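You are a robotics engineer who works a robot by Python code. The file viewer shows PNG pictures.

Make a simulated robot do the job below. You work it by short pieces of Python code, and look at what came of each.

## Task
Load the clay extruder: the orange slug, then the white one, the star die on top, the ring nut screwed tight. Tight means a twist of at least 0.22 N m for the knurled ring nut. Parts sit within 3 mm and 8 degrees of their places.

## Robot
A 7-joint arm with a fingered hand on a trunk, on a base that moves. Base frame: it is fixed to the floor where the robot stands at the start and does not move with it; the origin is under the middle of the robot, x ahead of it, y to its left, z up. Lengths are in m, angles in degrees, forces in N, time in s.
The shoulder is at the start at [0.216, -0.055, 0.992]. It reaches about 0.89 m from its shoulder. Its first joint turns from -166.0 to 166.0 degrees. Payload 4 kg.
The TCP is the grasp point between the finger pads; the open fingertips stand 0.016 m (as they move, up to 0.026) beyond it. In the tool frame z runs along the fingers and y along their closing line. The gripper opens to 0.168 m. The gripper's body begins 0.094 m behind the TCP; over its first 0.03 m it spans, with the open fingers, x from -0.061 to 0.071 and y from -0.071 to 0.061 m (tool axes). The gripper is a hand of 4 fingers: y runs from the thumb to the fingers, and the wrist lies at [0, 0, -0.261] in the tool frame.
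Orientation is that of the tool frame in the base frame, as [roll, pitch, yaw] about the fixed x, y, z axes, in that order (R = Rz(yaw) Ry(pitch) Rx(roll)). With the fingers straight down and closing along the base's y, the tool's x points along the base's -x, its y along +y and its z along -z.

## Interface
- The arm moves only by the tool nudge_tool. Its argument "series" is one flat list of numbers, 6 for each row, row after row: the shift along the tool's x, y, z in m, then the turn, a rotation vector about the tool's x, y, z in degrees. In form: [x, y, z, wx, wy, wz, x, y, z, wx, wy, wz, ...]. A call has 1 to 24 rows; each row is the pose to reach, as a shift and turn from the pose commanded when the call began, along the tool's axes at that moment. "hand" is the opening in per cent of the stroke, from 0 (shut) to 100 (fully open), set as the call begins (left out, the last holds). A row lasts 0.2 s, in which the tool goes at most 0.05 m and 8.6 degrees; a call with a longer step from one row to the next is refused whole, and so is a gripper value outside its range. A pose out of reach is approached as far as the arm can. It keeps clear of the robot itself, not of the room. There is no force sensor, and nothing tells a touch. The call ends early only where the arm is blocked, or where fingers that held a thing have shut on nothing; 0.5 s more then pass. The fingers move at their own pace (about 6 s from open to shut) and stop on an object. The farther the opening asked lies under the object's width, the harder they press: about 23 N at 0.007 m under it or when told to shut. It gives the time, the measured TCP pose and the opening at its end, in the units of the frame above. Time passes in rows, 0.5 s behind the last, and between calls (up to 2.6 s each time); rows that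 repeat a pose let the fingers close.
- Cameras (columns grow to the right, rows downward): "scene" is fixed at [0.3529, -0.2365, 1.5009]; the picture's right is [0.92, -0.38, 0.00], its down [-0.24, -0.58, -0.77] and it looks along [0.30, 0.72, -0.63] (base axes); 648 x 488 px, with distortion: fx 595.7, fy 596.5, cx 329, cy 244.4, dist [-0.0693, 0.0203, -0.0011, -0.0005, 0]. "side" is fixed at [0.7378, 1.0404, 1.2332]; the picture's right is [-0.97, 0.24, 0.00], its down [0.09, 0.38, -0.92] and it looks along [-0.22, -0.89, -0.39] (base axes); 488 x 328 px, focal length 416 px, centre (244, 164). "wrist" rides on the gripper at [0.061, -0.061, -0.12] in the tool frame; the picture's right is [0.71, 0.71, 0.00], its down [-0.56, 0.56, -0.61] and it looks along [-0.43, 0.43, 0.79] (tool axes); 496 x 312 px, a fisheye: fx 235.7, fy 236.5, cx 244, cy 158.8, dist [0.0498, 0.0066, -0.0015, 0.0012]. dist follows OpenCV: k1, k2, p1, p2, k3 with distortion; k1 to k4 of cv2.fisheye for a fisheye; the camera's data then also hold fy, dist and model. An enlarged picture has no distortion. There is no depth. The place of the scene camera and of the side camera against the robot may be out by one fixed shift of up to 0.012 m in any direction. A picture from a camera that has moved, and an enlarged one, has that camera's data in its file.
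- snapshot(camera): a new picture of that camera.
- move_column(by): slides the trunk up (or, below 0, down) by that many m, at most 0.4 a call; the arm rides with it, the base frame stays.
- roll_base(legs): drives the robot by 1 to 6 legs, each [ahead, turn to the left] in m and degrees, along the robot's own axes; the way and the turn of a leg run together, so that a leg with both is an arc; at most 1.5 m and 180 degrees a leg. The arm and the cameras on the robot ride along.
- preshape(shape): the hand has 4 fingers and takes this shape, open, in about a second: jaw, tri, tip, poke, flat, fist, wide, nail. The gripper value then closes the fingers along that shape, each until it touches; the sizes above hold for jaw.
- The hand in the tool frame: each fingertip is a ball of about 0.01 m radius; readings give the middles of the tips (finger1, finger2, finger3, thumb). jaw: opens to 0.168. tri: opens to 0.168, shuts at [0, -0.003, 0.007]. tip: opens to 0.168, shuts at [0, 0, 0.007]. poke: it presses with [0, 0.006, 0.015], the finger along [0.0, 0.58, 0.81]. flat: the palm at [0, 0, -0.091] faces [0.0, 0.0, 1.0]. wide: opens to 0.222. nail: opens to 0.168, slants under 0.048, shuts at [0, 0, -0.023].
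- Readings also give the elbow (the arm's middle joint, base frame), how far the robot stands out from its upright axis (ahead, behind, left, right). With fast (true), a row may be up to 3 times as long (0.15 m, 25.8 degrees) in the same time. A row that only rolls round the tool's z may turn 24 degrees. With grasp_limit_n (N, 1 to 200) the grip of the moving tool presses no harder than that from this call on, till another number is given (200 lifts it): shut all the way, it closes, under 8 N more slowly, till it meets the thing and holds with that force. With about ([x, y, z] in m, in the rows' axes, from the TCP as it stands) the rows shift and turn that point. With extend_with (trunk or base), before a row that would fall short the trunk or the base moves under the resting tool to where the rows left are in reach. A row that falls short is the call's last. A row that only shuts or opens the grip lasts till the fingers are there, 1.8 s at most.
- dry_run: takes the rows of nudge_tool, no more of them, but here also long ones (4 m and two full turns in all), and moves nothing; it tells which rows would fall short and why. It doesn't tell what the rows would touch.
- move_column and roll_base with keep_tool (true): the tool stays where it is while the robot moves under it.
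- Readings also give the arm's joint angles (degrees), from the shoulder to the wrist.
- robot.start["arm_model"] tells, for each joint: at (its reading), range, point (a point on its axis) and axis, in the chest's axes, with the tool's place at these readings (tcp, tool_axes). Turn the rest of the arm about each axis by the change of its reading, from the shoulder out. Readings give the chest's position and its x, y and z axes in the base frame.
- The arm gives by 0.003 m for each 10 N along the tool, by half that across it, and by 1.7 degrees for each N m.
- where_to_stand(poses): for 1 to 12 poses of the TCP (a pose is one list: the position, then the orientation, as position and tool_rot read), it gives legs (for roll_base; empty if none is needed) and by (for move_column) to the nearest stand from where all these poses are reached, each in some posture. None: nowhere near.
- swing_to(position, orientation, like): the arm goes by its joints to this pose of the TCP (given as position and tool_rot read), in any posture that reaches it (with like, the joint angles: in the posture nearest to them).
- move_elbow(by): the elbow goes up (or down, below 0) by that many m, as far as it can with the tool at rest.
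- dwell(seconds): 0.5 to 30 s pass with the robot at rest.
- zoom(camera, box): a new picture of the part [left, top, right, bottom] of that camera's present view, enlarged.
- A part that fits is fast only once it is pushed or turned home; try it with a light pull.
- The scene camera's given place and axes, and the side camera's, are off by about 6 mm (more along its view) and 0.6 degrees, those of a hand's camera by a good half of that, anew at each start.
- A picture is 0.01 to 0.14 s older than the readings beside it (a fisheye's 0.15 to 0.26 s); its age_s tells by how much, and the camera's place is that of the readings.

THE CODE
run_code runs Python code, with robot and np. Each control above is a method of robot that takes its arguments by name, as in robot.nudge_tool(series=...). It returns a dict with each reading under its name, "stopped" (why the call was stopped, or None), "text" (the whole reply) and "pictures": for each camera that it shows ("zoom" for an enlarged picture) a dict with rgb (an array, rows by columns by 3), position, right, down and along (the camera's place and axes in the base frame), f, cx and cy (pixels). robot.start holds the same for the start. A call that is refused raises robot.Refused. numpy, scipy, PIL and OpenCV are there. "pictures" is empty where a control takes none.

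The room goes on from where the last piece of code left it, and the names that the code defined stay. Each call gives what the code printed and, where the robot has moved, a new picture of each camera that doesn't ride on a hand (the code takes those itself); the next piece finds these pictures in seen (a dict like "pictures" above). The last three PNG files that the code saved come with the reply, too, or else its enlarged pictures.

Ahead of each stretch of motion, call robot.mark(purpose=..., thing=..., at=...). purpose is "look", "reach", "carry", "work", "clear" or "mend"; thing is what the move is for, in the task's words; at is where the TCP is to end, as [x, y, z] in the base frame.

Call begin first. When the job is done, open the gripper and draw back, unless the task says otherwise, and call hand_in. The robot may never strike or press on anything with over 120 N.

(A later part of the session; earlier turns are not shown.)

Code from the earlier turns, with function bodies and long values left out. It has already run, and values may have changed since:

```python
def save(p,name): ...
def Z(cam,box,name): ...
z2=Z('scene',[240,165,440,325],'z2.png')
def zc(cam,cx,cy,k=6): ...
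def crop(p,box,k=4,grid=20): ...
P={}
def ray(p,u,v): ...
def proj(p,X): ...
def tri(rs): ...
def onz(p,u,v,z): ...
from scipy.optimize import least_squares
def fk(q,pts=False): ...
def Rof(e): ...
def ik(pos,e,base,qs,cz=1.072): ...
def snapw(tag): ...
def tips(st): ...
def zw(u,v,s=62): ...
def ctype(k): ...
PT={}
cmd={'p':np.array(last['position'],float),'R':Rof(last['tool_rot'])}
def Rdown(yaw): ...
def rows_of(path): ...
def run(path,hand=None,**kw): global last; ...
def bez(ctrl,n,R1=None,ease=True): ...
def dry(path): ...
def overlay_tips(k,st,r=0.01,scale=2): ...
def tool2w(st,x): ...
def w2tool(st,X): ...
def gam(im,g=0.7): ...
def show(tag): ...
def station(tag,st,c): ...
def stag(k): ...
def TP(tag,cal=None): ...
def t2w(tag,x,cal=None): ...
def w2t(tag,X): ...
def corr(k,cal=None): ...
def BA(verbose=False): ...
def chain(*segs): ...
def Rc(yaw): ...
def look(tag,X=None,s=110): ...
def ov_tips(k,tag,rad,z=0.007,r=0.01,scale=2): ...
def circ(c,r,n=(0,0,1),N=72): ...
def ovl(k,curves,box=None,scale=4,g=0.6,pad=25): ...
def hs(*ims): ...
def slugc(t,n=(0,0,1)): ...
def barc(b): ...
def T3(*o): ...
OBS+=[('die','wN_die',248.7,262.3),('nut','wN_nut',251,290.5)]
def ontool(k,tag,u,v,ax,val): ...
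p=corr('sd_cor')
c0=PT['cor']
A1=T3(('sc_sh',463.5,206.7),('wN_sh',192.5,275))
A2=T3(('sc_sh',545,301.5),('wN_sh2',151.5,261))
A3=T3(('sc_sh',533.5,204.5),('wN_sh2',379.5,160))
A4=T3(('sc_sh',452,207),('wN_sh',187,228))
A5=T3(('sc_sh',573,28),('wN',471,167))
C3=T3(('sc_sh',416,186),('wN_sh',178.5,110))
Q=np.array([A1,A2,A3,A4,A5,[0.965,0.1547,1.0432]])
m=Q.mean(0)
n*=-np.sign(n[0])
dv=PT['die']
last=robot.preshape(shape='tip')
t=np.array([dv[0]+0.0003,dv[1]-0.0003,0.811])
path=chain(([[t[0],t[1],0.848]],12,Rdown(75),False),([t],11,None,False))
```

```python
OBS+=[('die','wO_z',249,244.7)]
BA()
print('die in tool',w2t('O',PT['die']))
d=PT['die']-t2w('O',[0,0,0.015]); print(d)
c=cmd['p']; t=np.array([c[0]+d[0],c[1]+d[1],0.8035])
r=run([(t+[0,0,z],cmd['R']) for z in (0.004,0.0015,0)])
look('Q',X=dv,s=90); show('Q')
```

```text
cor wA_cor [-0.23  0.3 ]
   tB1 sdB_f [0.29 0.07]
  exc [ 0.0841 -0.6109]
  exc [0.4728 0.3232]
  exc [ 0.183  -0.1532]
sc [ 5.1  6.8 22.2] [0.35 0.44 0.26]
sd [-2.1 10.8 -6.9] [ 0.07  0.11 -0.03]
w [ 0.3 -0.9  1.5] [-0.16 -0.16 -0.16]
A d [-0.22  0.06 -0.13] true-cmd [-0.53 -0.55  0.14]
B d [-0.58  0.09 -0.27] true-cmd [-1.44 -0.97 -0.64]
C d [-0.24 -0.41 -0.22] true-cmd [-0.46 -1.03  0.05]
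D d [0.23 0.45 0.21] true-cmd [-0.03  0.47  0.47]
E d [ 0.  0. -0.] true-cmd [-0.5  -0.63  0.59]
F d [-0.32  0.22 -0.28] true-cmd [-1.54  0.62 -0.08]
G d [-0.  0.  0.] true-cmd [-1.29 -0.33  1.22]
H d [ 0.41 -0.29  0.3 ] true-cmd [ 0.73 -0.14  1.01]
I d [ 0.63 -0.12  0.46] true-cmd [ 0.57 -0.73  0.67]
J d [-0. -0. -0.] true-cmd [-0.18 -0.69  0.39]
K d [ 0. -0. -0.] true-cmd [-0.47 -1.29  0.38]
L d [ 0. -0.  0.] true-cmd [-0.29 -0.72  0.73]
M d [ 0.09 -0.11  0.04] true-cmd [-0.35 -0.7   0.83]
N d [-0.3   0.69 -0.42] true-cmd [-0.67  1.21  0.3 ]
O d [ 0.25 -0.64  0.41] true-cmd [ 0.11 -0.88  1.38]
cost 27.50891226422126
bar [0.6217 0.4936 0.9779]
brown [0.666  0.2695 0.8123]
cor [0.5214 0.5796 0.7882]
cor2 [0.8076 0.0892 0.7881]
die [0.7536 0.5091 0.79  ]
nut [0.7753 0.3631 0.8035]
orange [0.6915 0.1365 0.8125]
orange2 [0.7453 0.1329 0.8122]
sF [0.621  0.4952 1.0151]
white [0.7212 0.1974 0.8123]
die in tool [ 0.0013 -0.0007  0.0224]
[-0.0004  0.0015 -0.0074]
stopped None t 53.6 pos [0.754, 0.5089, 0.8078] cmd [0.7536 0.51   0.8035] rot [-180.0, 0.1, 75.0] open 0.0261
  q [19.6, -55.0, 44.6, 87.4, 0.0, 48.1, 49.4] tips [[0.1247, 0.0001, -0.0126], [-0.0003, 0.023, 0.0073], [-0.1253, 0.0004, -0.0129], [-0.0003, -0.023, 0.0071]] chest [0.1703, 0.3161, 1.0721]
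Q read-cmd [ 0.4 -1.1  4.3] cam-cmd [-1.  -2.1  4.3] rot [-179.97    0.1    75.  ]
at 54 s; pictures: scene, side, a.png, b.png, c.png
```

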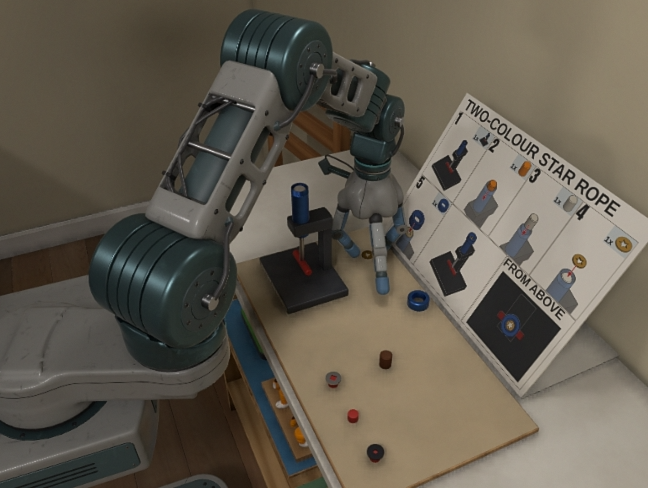

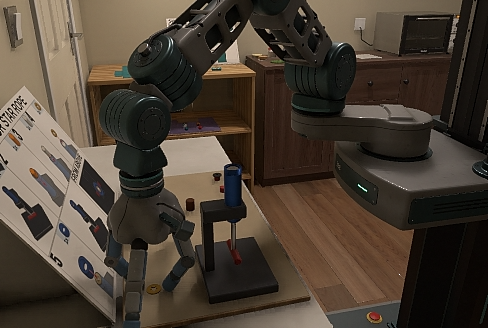

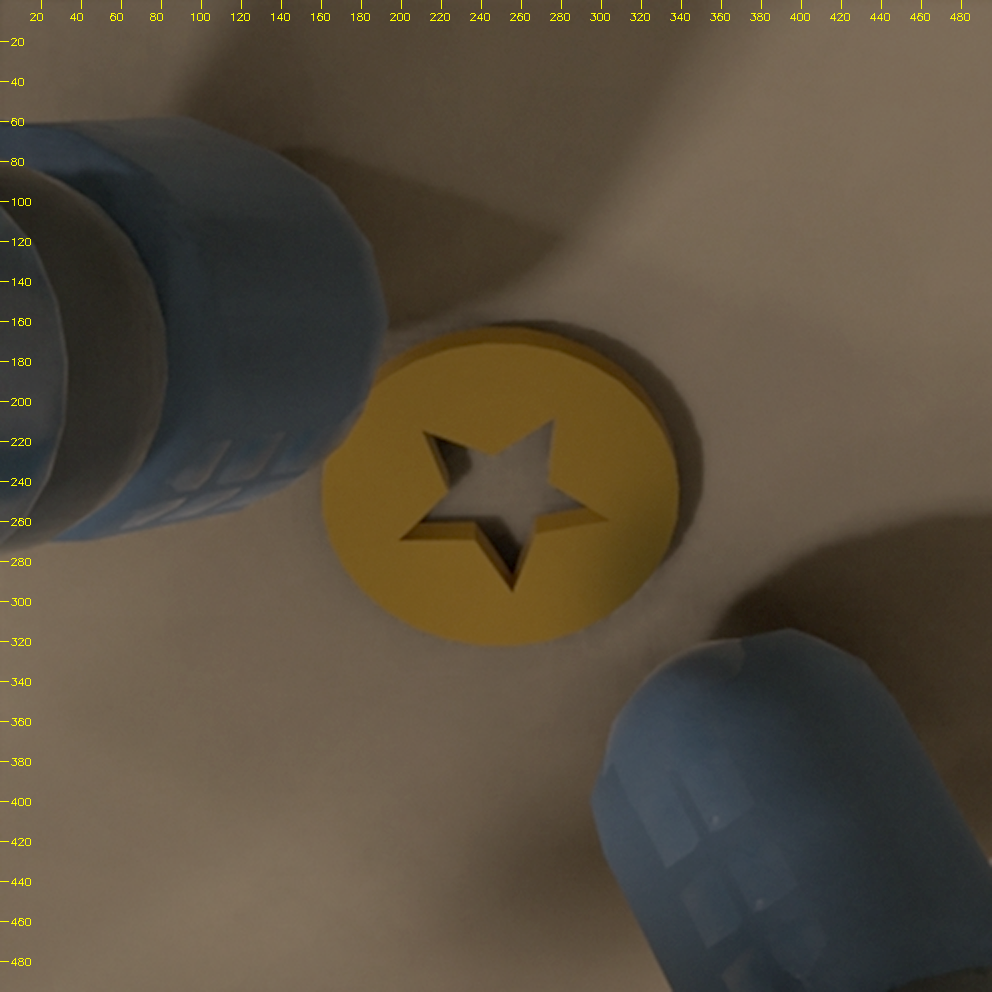

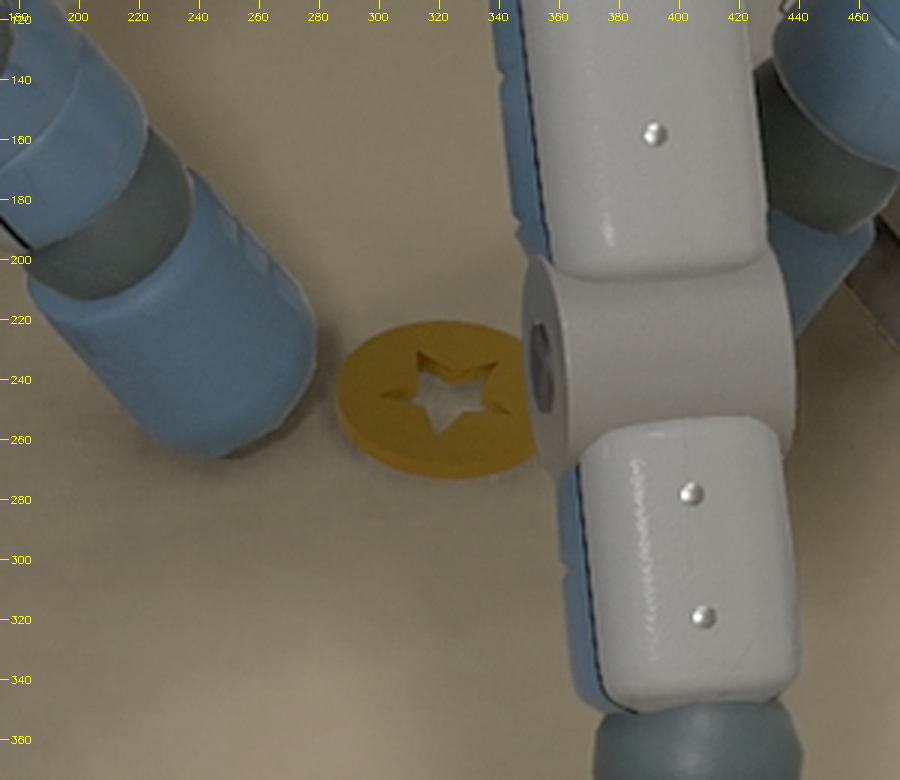

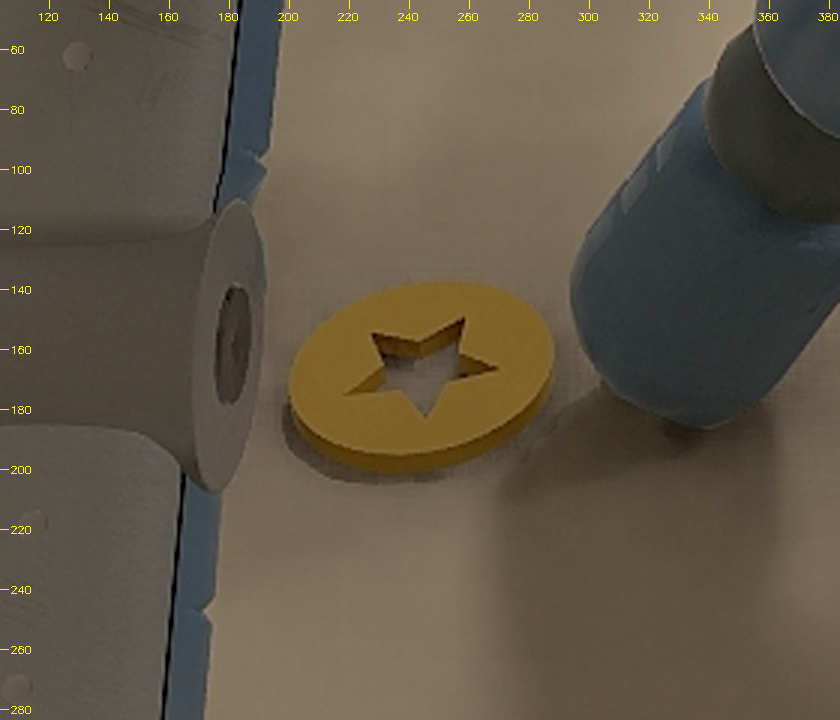

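```python
def ontz(k,tag,u,v,zw):
    return w2t(tag,onz(corr(k),u,v,zw))
# die centre from its apparent size and place in the wrist picture
for z in (0.016,0.017,0.018,0.019):
    a_=ontool('wQ_z','Q',160.5,246,2,z); b_=ontool('wQ_z','Q',339,246,2,z); print(z,ontool('wQ_z','Q',249.8,246.3,2,z),np.linalg.norm(a_-b_))
a_=ontool('wN_die','N',149,262,2,0.0703); b_=ontool('wN_die','N',348.3,262,2,0.0703); print(np.linalg.norm(a_-b_))
print(last['text'])
print('thumb corner',ontool('sdQ_z','Q',339,186,0,0.004),ontool('sdO_z','O',334,169,0,0.004))
print('moved', T3(('scQ_z',246,266),('sdQ_z',339,186))-T3(('scO_z',249,255),('sdO_z',334,169)))
```

```text
0.016 [ 0.0006 -0.0001  0.016 ] 0.022514617873556277
0.017 [0.0002 0.0003 0.017 ] 0.02268229665536488
0.018 [-0.0003  0.0008  0.018 ] 0.022849975437173507
0.019 [-0.0007  0.0012  0.019 ] 0.023017654218982112
0.022629086888617013
clock: 53.6
position: [0.754, 0.5089, 0.8078]
tool_rot: [-180.0, 0.1, 75.0]
opening: 0.0261
shape: tip
fingertips: [[0.1247, 0.0001, -0.0126], [-0.0003, 0.023, 0.0073], [-0.1253, 0.0004, -0.0129], [-0.0003, -0.023, 0.0071]]
joint angles: [19.6, -55.0, 44.6, 87.4, 0.0, 48.1, 49.4]
elbow: [0.5588, 0.3744, 1.232]
joints allow a turn about the tool's z of: [120.0, -220.0]
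trunk travel left (down, up): [-0.555, 0.035]
robot x, y, heading: [0.1704, 0.3159, -1.0]
stands out: [0.652, 0.257, 0.339, 0.267]
chest position: [0.1703, 0.3161, 1.0721]
chest axes: [[0.9999, -0.0172, 0.0005], [0.0172, 0.9999, 0.0002], [-0.0005, -0.0002, 1.0]]
thumb corner [ 0.004  -0.0252  0.0191] [ 0.004  -0.0249  0.0213]
res mm [0.51 0.51]
res mm [0.23 0.23]
moved [-0.0006  0.0007 -0.0047]
at 54 s; pictures: none, as the robot has not moved
```

```python
c=cmd['p'].copy(); c[2]=0.8055
r=run([(c,cmd['R'])]*4,hand=0,grasp_limit_n=4)
look('R',X=dv,s=90); show('R')
```

```text
stopped None t 54.9 pos [0.7554, 0.51, 0.8083] cmd [0.7536 0.51   0.8055] rot [180.0, 0.1, 75.0] open 0.0
  q [19.5, -54.9, 44.4, 87.4, 0.0, 48.2, 49.4] tips [[0.1239, 0.0002, -0.013], [-0.0004, 0.0111, 0.0076], [-0.1248, 0.0003, -0.0132], [0.0, -0.0111, 0.0079]] chest [0.1706, 0.3162, 1.072]
R read-cmd [ 1.8 -0.   2.8] cam-cmd [-0.8  0.3  2.2] rot [-179.97    0.02   75.03]
at 55 s; pictures: scene, side, a.png, b.png, c.png
```

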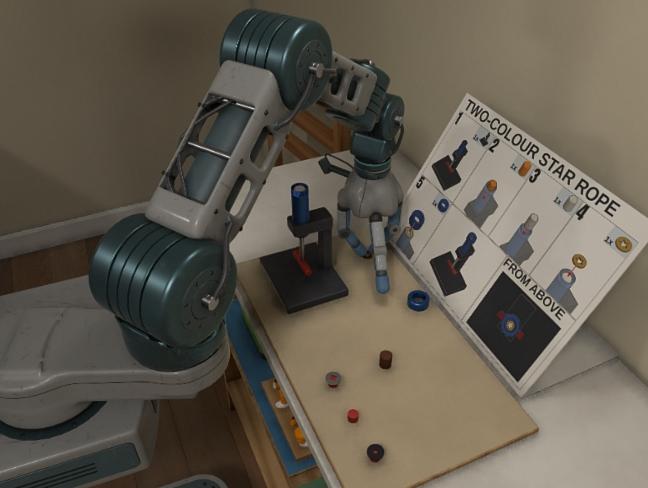

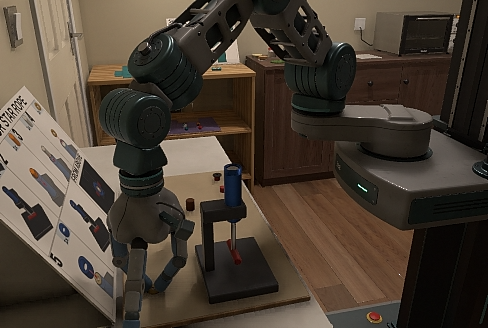

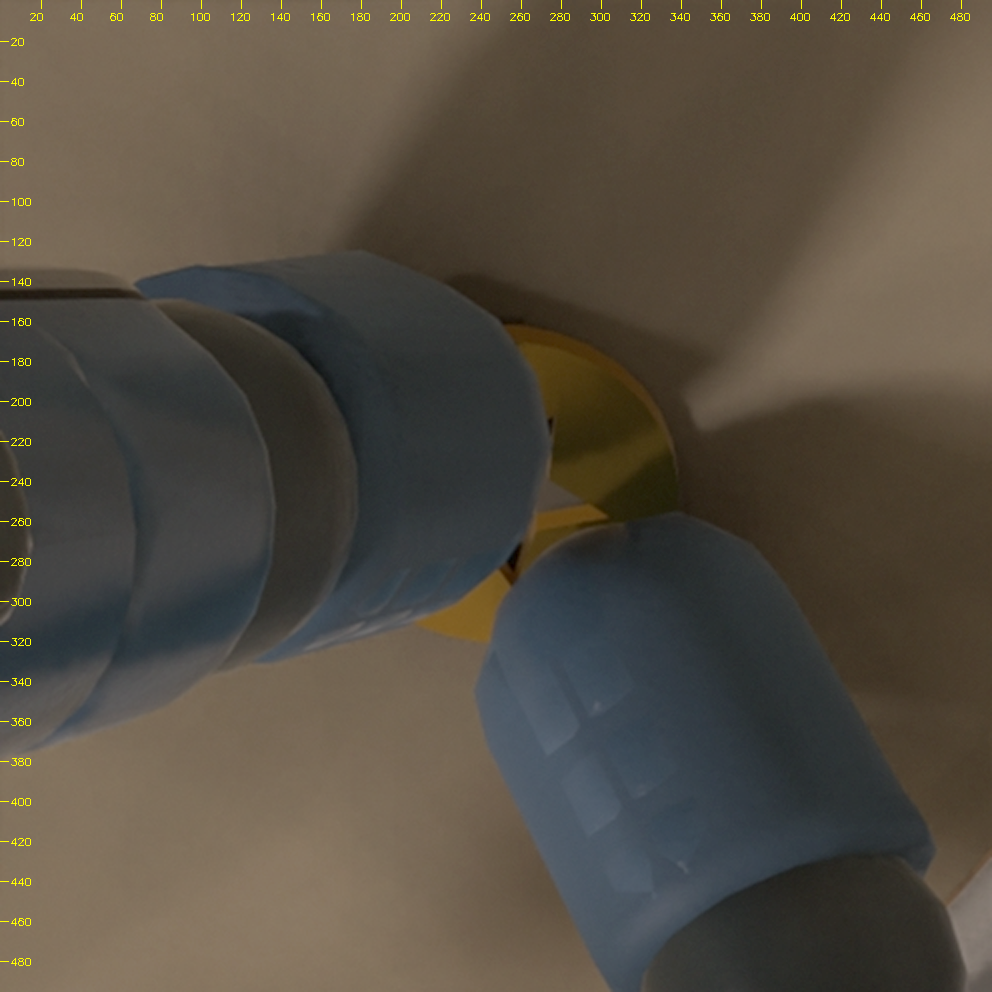

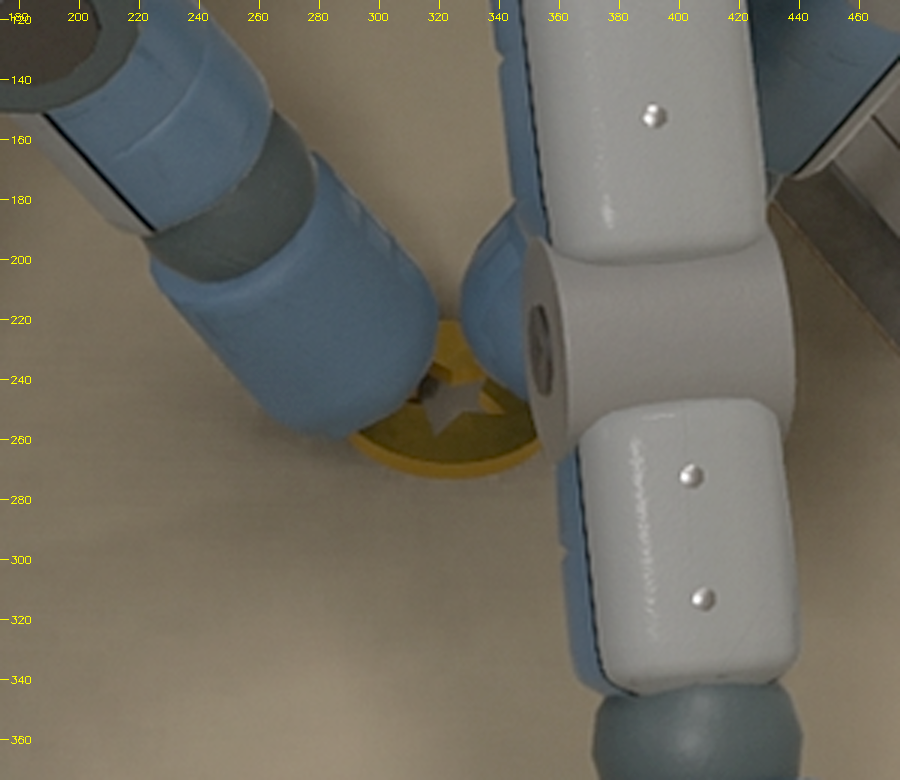

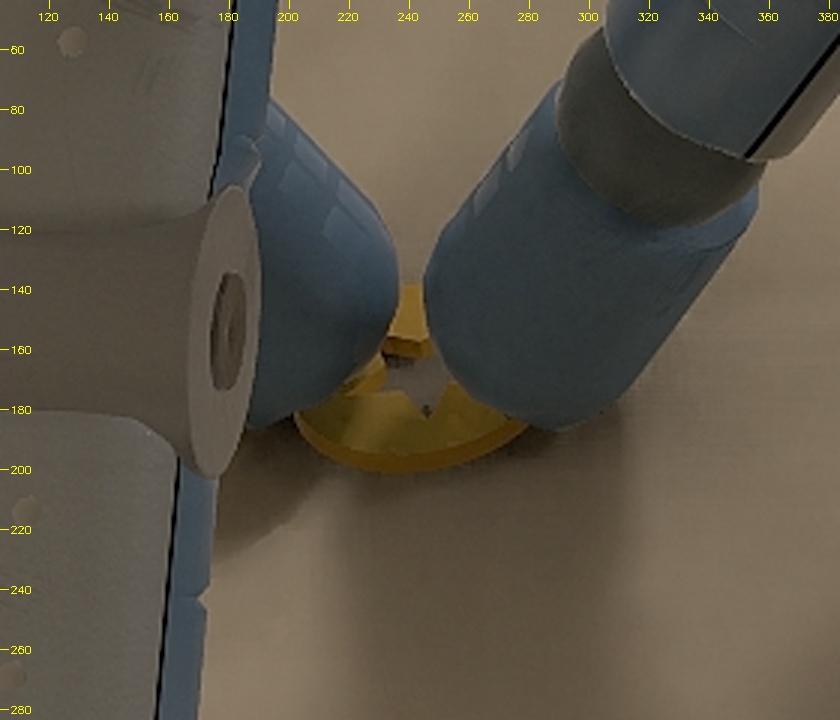

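```python
b=PT['bar']
robot.mark(purpose='carry',thing='star die',at=[b[0],b[1],0.998])
c=cmd['p'].copy()
r=run([(c+[0,0,z],cmd['R']) for z in (0.002,0.005,0.009)])
look('S',X=dv,s=90); show('S')
```

```text
stopped None t 55.9 pos [0.753, 0.5089, 0.8152] cmd [0.7536 0.51   0.8145] rot [-179.9, 0.1, 75.0] open 0.0024
  q [19.7, -55.1, 43.2, 87.9, 0.0, 48.9, 49.5] tips [[0.1072, 0.0002, 0.0], [0.0003, 0.0118, 0.0075], [-0.1072, 0.0005, 0.0006], [-0.0002, -0.0113, 0.0071]] chest [0.1705, 0.3161, 1.0712]
S read-cmd [-0.6 -1.1  0.7] cam-cmd [-0.4 -2.6  1. ] rot [-179.89    0.02   75.03]
at 56 s; pictures: scene, side, a.png, b.png, c.png
```

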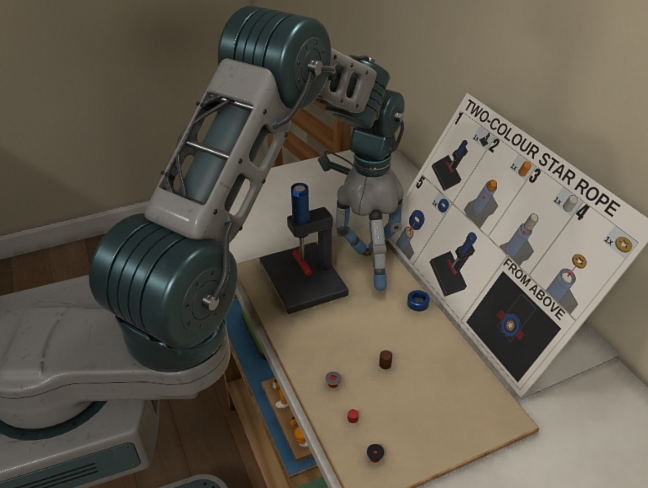

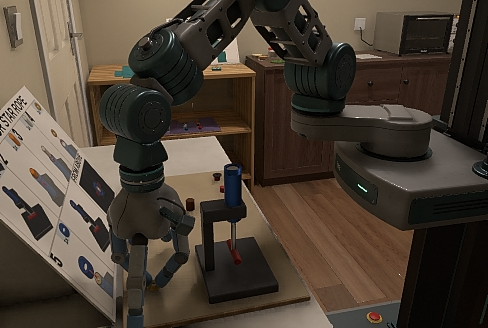

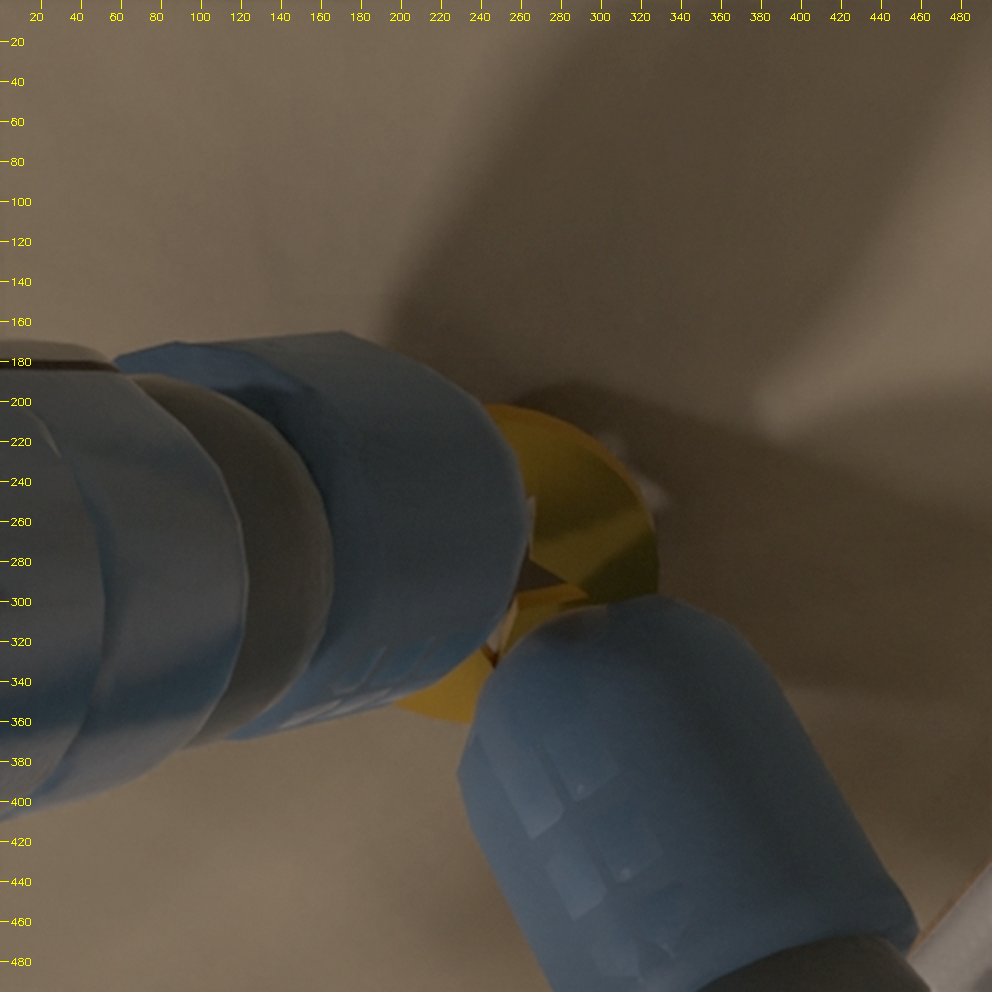

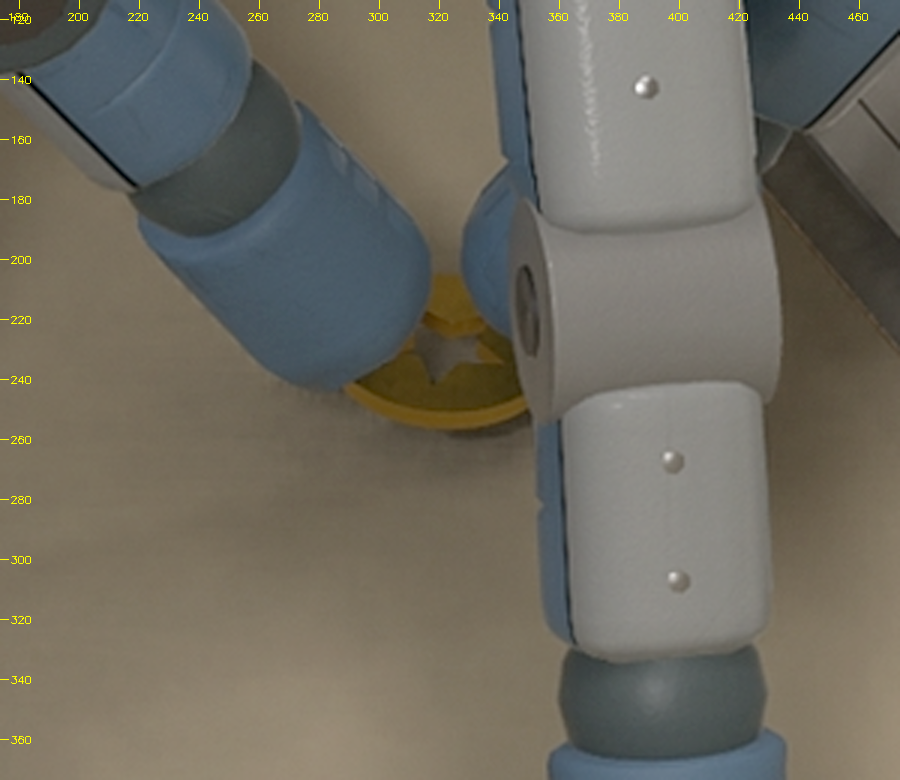

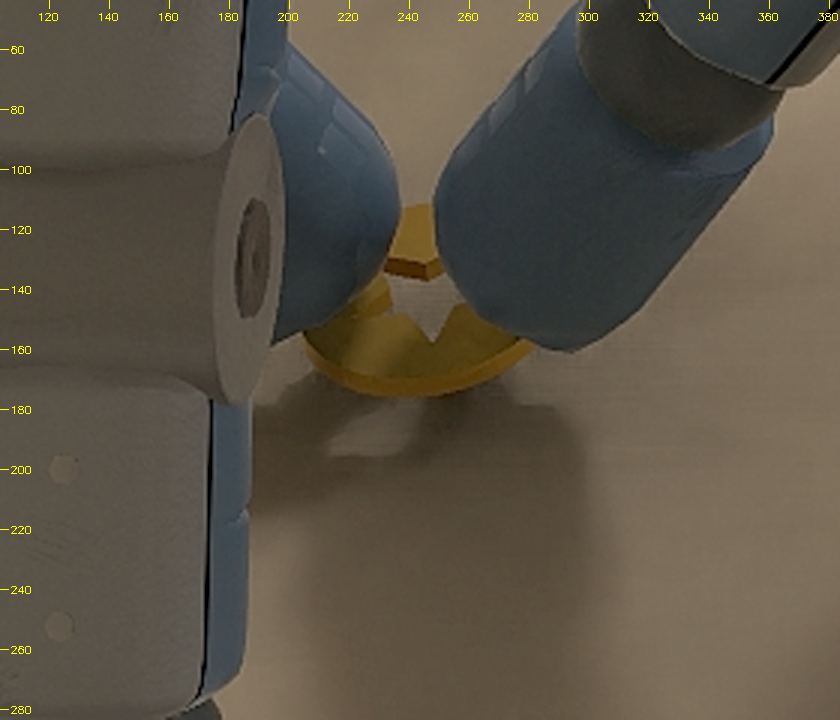

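```python
def wz(): return robot.zoom(camera='wrist',box=[205,97,285,177])['pictures']['zoom']
P['wS_k']=wz()
c=cmd['p'].copy()
r=run([(c+[0,0,z],cmd['R']) for z in (0.005,0.012,0.02,0.027)])
snapw('wT'); station('T',last,cmd['p'].copy()); P['wT_k']=wz()
save(hs(gam(crop(P['wS_k'],[130,120,400,380],3,20)),gam(crop(P['wT_k'],[130,120,400,380],3,20))),'a.png')
```

```text
stopped None t 57.1 pos [0.7541, 0.5083, 0.842] cmd [0.7536 0.51   0.8415] rot [-179.9, 0.1, 75.0] open 0.0024
  q [19.3, -54.7, 39.8, 87.7, 0.0, 52.5, 49.4] tips [[0.1072, 0.0002, 0.0], [0.0003, 0.0118, 0.0075], [-0.1072, 0.0005, 0.0006], [-0.0002, -0.0113, 0.0071]] chest [0.1705, 0.3161, 1.0712]
T read-cmd [ 0.5 -1.7  0.5] cam-cmd [-2.1 -1.4  0.4] rot [-179.9     0.04   75.01]
at 57 s; pictures: scene, side, a.png
```

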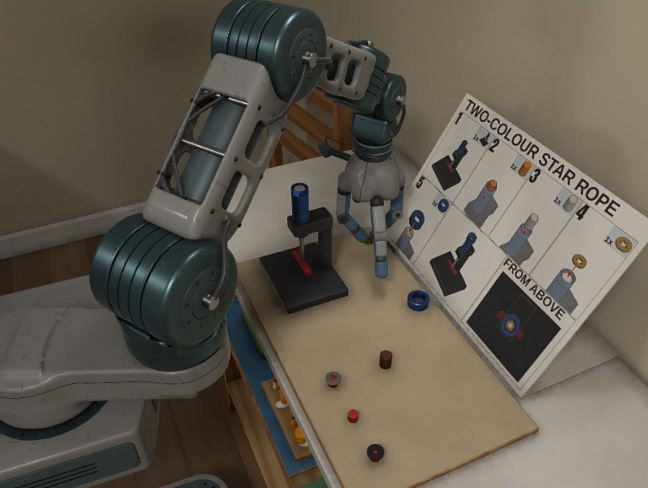

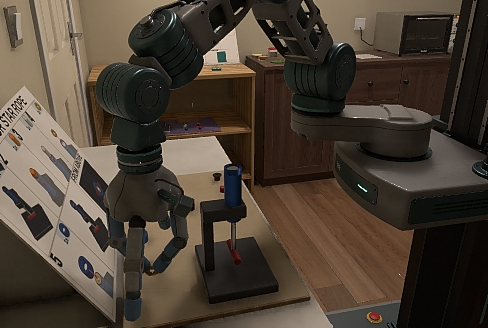

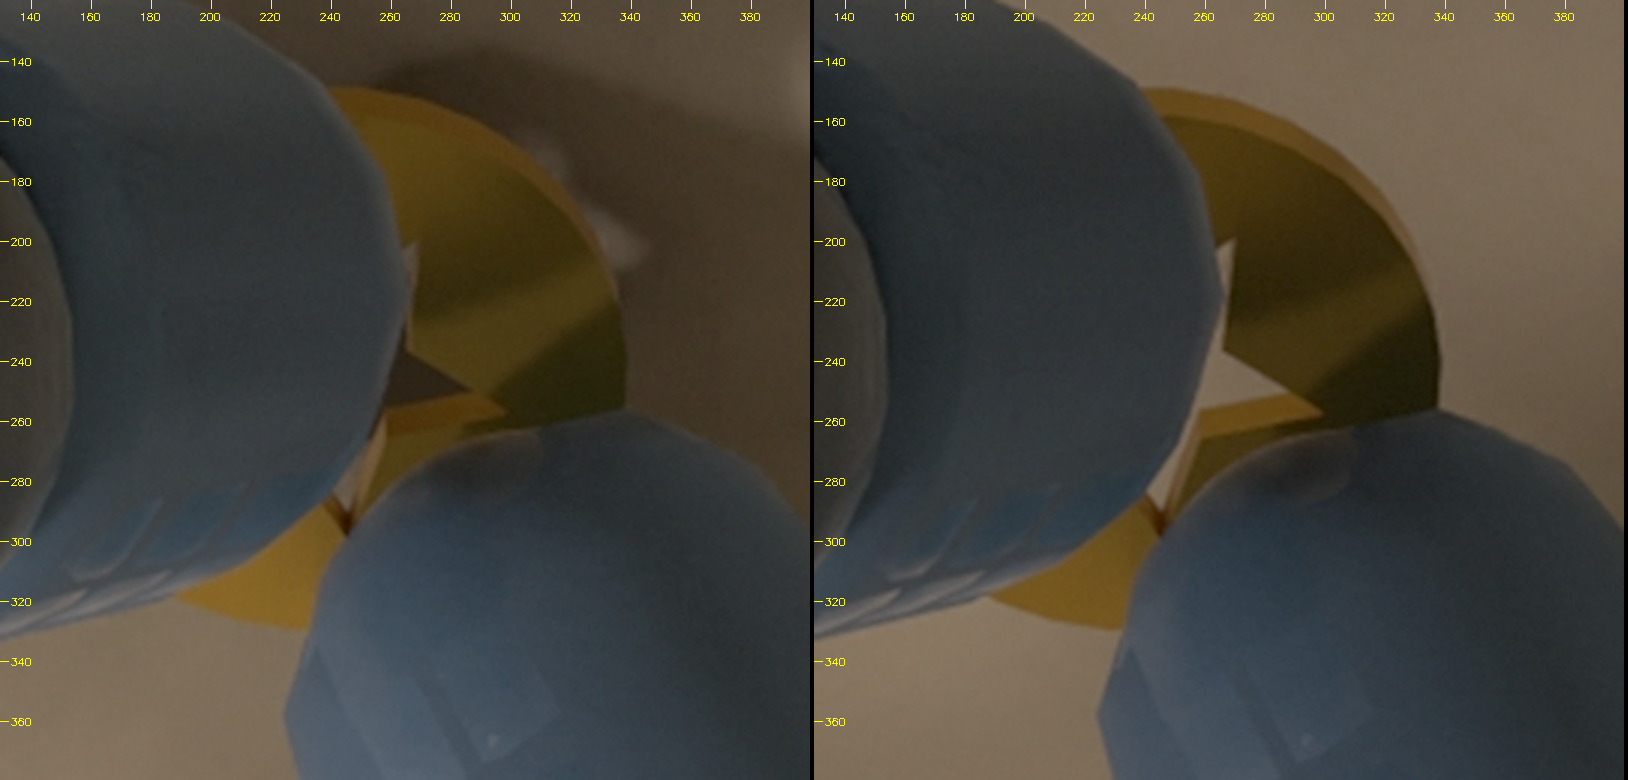

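```python
c=cmd['p']; hov=np.array([b[0]+0.0003,b[1]+0.0006,1.003])
up=bez([[c[0],c[1],0.96]],7,Rdown(80),False)
path=chain(([[c[0],c[1],0.955]],7,Rdown(82),False),([[c[0],c[1],1.04],[hov[0]+0.02,hov[1],1.045],[hov[0]+0.002,hov[1],1.014]],12,Rdown(111.4),False),([hov],3,None,False))
print(np.array([p for p,R in path])[6:])
r=run(path)
look('U',X=b+[0,0,0.004],s=90); show('U')
```

```text
[[0.7536 0.51   0.955 ]
 [0.7523 0.5098 0.9698]
 [0.7484 0.5093 0.9842]
 [0.7414 0.5083 0.9973]
 [0.7318 0.507  1.0086]
 [0.72   0.5054 1.0176]
 [0.7068 0.5036 1.0242]
 [0.6927 0.5017 1.0287]
 [0.6781 0.4999 1.031 ]
 [0.6633 0.498  1.0313]
 [0.6487 0.4963 1.0291]
 [0.6348 0.4949 1.0239]
 [0.624  0.4942 1.014 ]
 [0.6233 0.4942 1.0103]
 [0.6226 0.4942 1.0067]
 [0.622  0.4942 1.003 ]]
stopped None t 61.8 pos [0.6214, 0.495, 1.004] cmd [0.622  0.4942 1.003 ] rot [-179.7, -0.1, 111.5] open 0.0024
  q [25.2, -72.3, 7.2, 102.3, -0.2, 70.7, 25.0] tips [[0.1072, 0.0002, 0.0], [0.0003, 0.0118, 0.0075], [-0.1072, 0.0005, 0.0006], [-0.0002, -0.0113, 0.0071]] chest [0.1704, 0.3161, 1.0711]
U read-cmd [-0.6  0.8  1. ] cam-cmd [-1.8 -1.1  1.8] rot [-179.72   -0.02  111.45]
at 62 s; pictures: scene, side, a.png, b.png, c.png
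```

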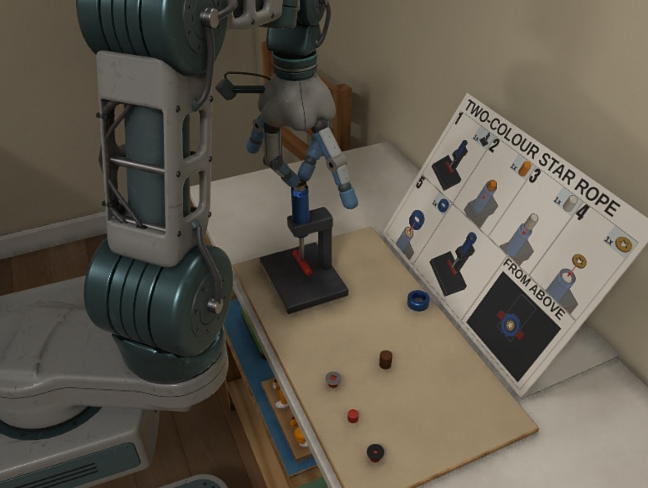

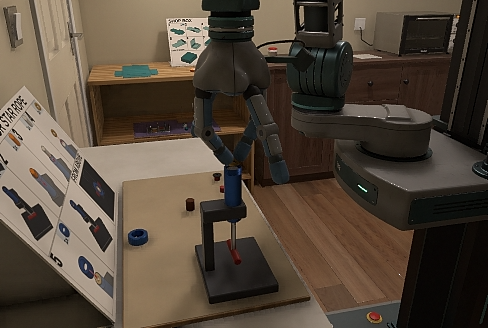

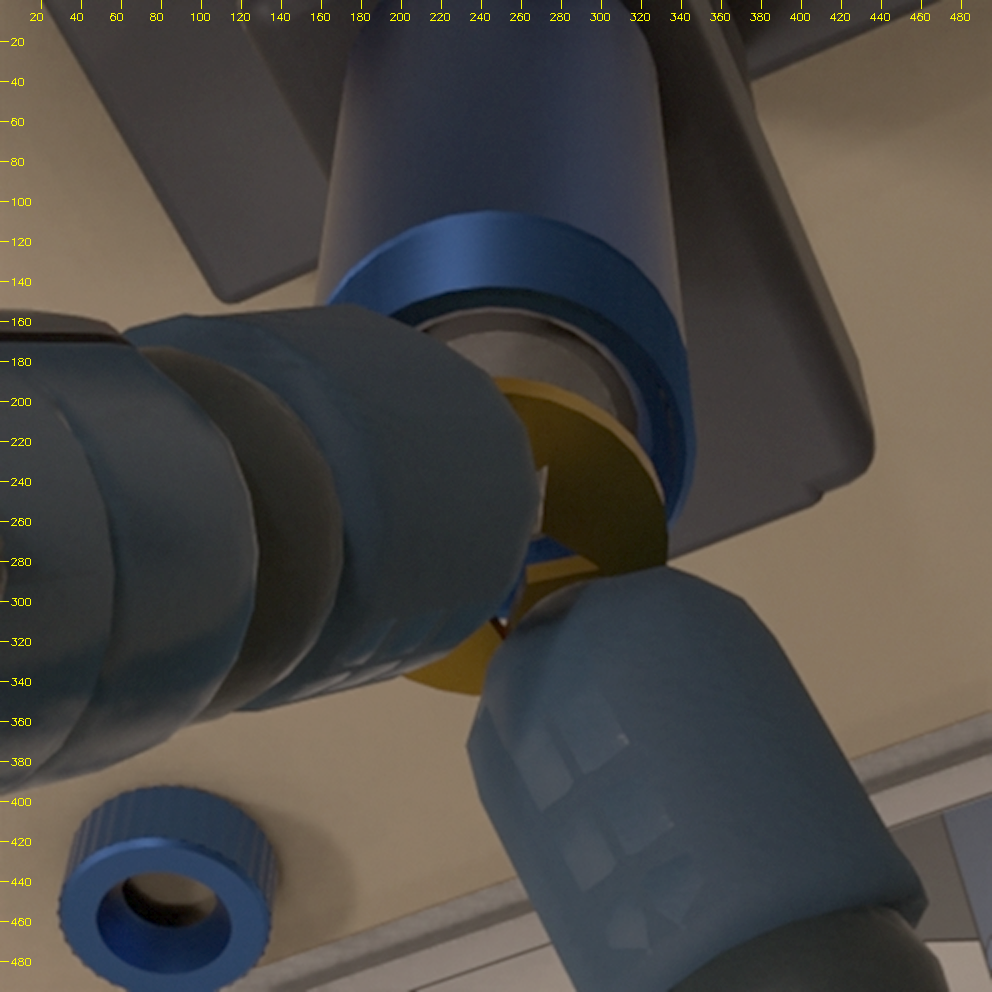

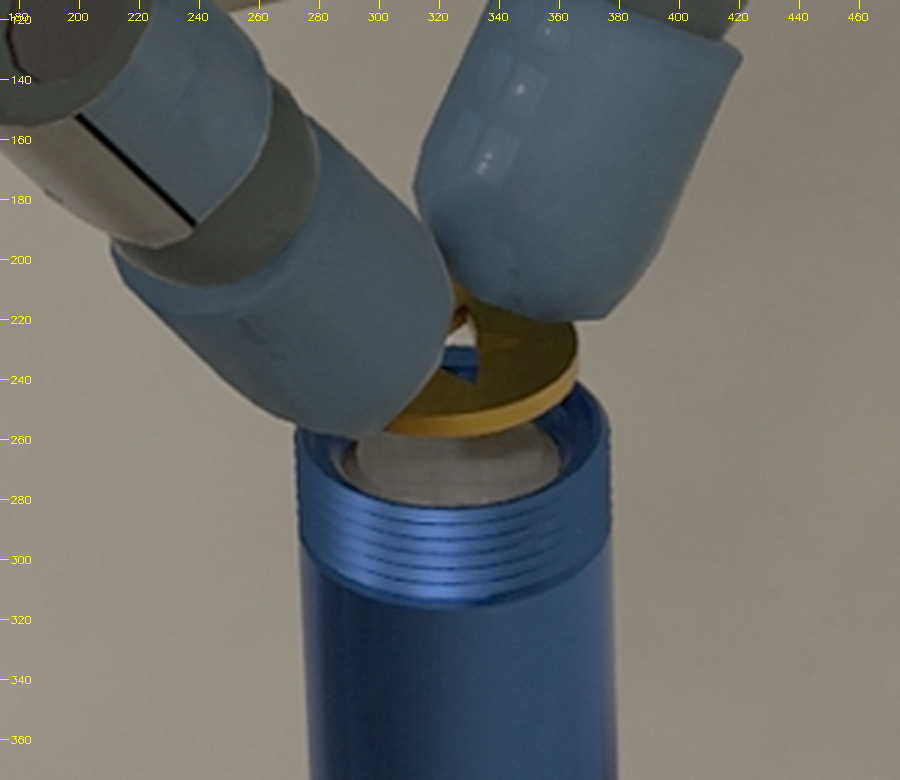

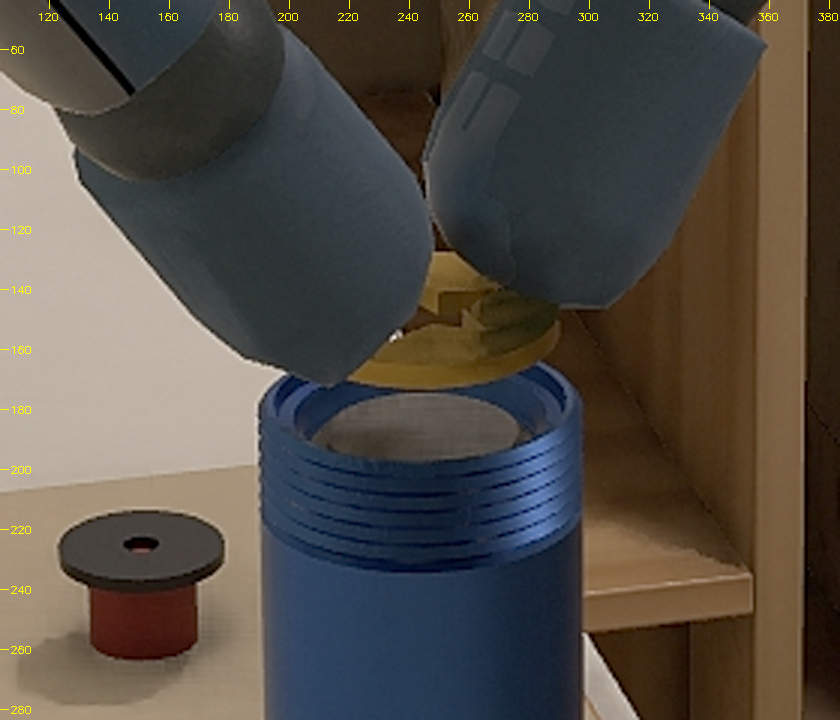

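```python
def dist_to(k,curve,pts):
    uv=proj(corr(k),curve); A=uv;B=np.roll(uv,-1,0); out=[]
    cen=uv.mean(0)
    for q in np.array(pts,float):
        t=np.clip(((q-A)*(B-A)).sum(1)/((B-A)**2).sum(1),0,1); C=A+t[:,None]*(B-A); d=np.linalg.norm(C-q,axis=1); i=d.argmin()
        out.append(d[i]*np.sign((q-C[i])@(C[i]-cen)))
    return out
RD=0.0113
def diec(t,n=(0,0,1)):
    n=np.array(n,float)/np.linalg.norm(n); return [circ(t,RD,n),circ(t-0.002*n,RD,n)]
def fit(model,data,x0,tiltw=2):
    def f(x):
        cs=model(x[:3],(x[3],x[4],1)); res=[]
        for k,i,pts in data: res+=dist_to(k,cs[i],pts)
        return np.r_[res,x[3:]*tiltw]
    r=least_squares(f,np.r_[x0,0,0],x_scale=[.001]*3+[.05]*2,diff_step=None); print('res',r.fun.round(1)); return r.x
data=[('scU_z',0,[(366.3,227),(345,247.5),(320,251.7),(326,206.3)]),('scU_z',1,[(325,259),(350,252.5),(364,240.5)]),
('sdU_z',0,[(255,127.5),(290.5,145),(275,158),(240,164.5)]),('sdU_z',1,[(245,173),(275,166.7),(289,157)]),
('wU_z',0,[(333.3,272),(300,211),(260,196),(238,346.3),(205,338.5)]),('wU_z',1,[(255,188),(300,203.5)])]
x=fit(diec,data[:4],b+[0,0,0.008]); print(x[:3]-b,np.degrees(x[3:]))
cv=diec(x[:3],(x[3],x[4],1))+[circ(b+[0,0,.0003],0.0128),circ(b+[0,0,.0003],0.0118),circ(b-[0,0,.0088],0.0135)]
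save(hs(ovl('scU_z',cv,scale=6,pad=10),ovl('sdU_z',cv,scale=6,pad=10)),'a.png'); save(ovl('wU_z',cv,scale=3),'b.png')
XU=x
```

```text
res [ 0.2 -0.8  0.4 -0.8  0.9 -0.7 -1.1 -0.5 -0.8 -0.8 -0.4  0.8  0.2 -0.4  0.1  0. ]
[-0.0005  0.0001  0.0089] [2.9955 0.9533]
at 62 s; pictures: a.png, b.png
```

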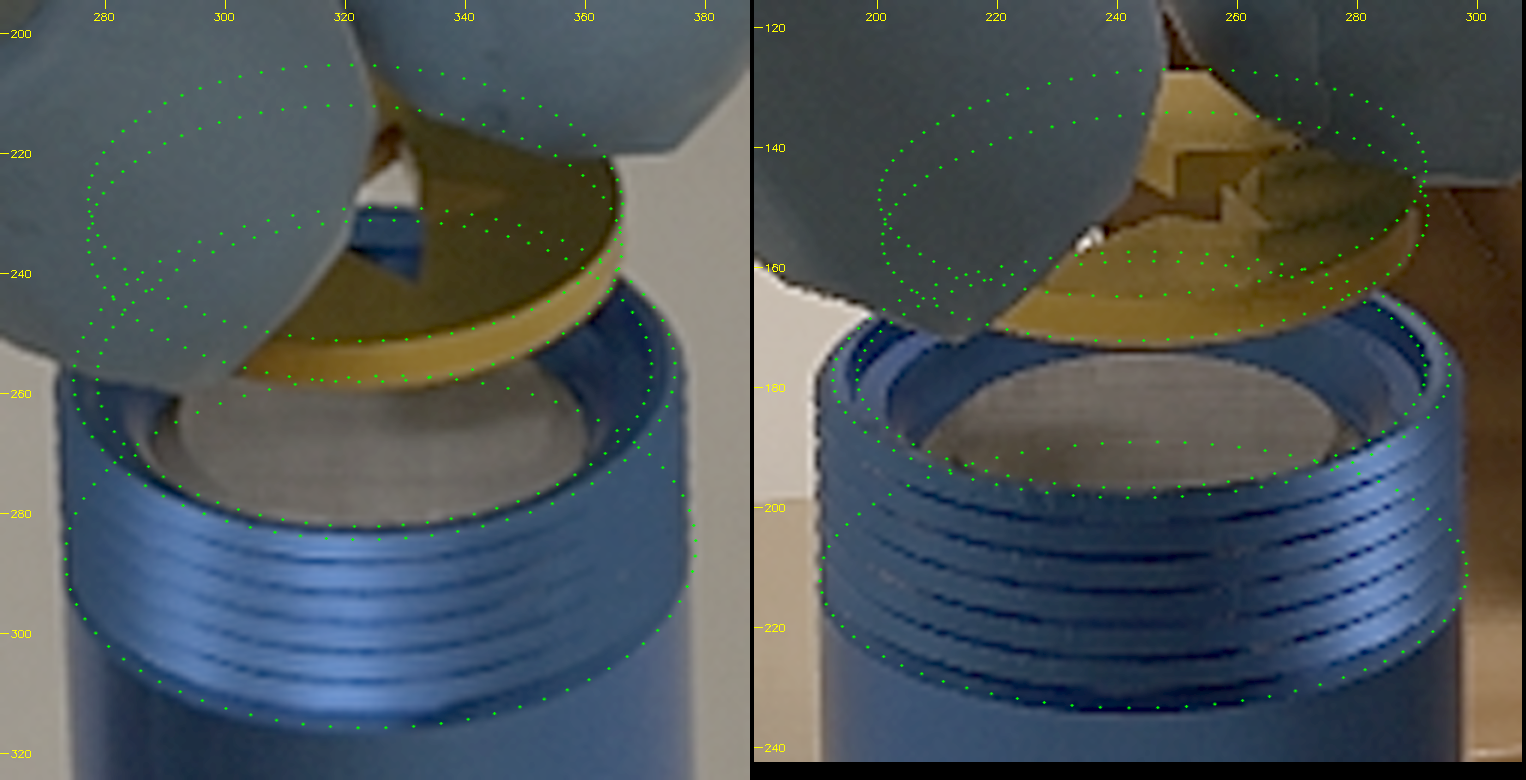

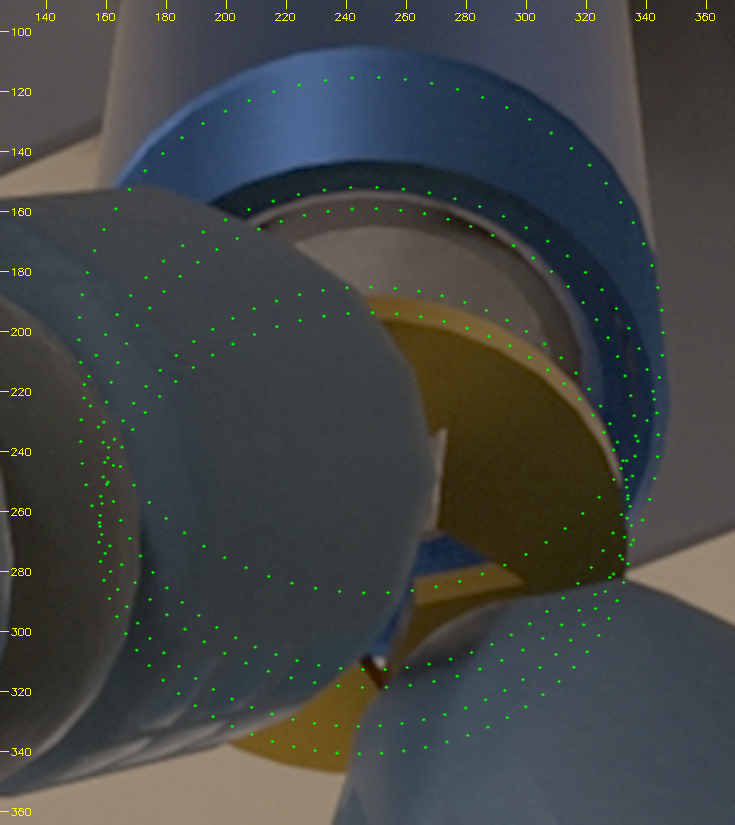

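```python
look('V',X=b+[0,0,0.004],s=90)
def barc(b): return [circ(b+[0,0,.0003],0.0128),circ(b+[0,0,.0003],0.0118),circ(b-[0,0,.009],0.0135)]
def diec(t,n=(0,0,1)):
    n=np.array(n,float)/np.linalg.norm(n); return [circ(t,RD,n),circ(t-0.0022*n,RD,n)]
cv=diec(XU[:3])+barc(b)
save(hs(ovl('scV_z',cv,scale=6,pad=10),ovl('sdV_z',cv,scale=6,pad=10)),'a.png'); save(ovl('wV_z',cv,scale=4),'b.png')
```

```text
V read-cmd [-0.6  0.8  1. ] cam-cmd [-1.8 -1.1  1.8] rot [-179.72   -0.02  111.45]
at 62 s; pictures: a.png, b.png
```

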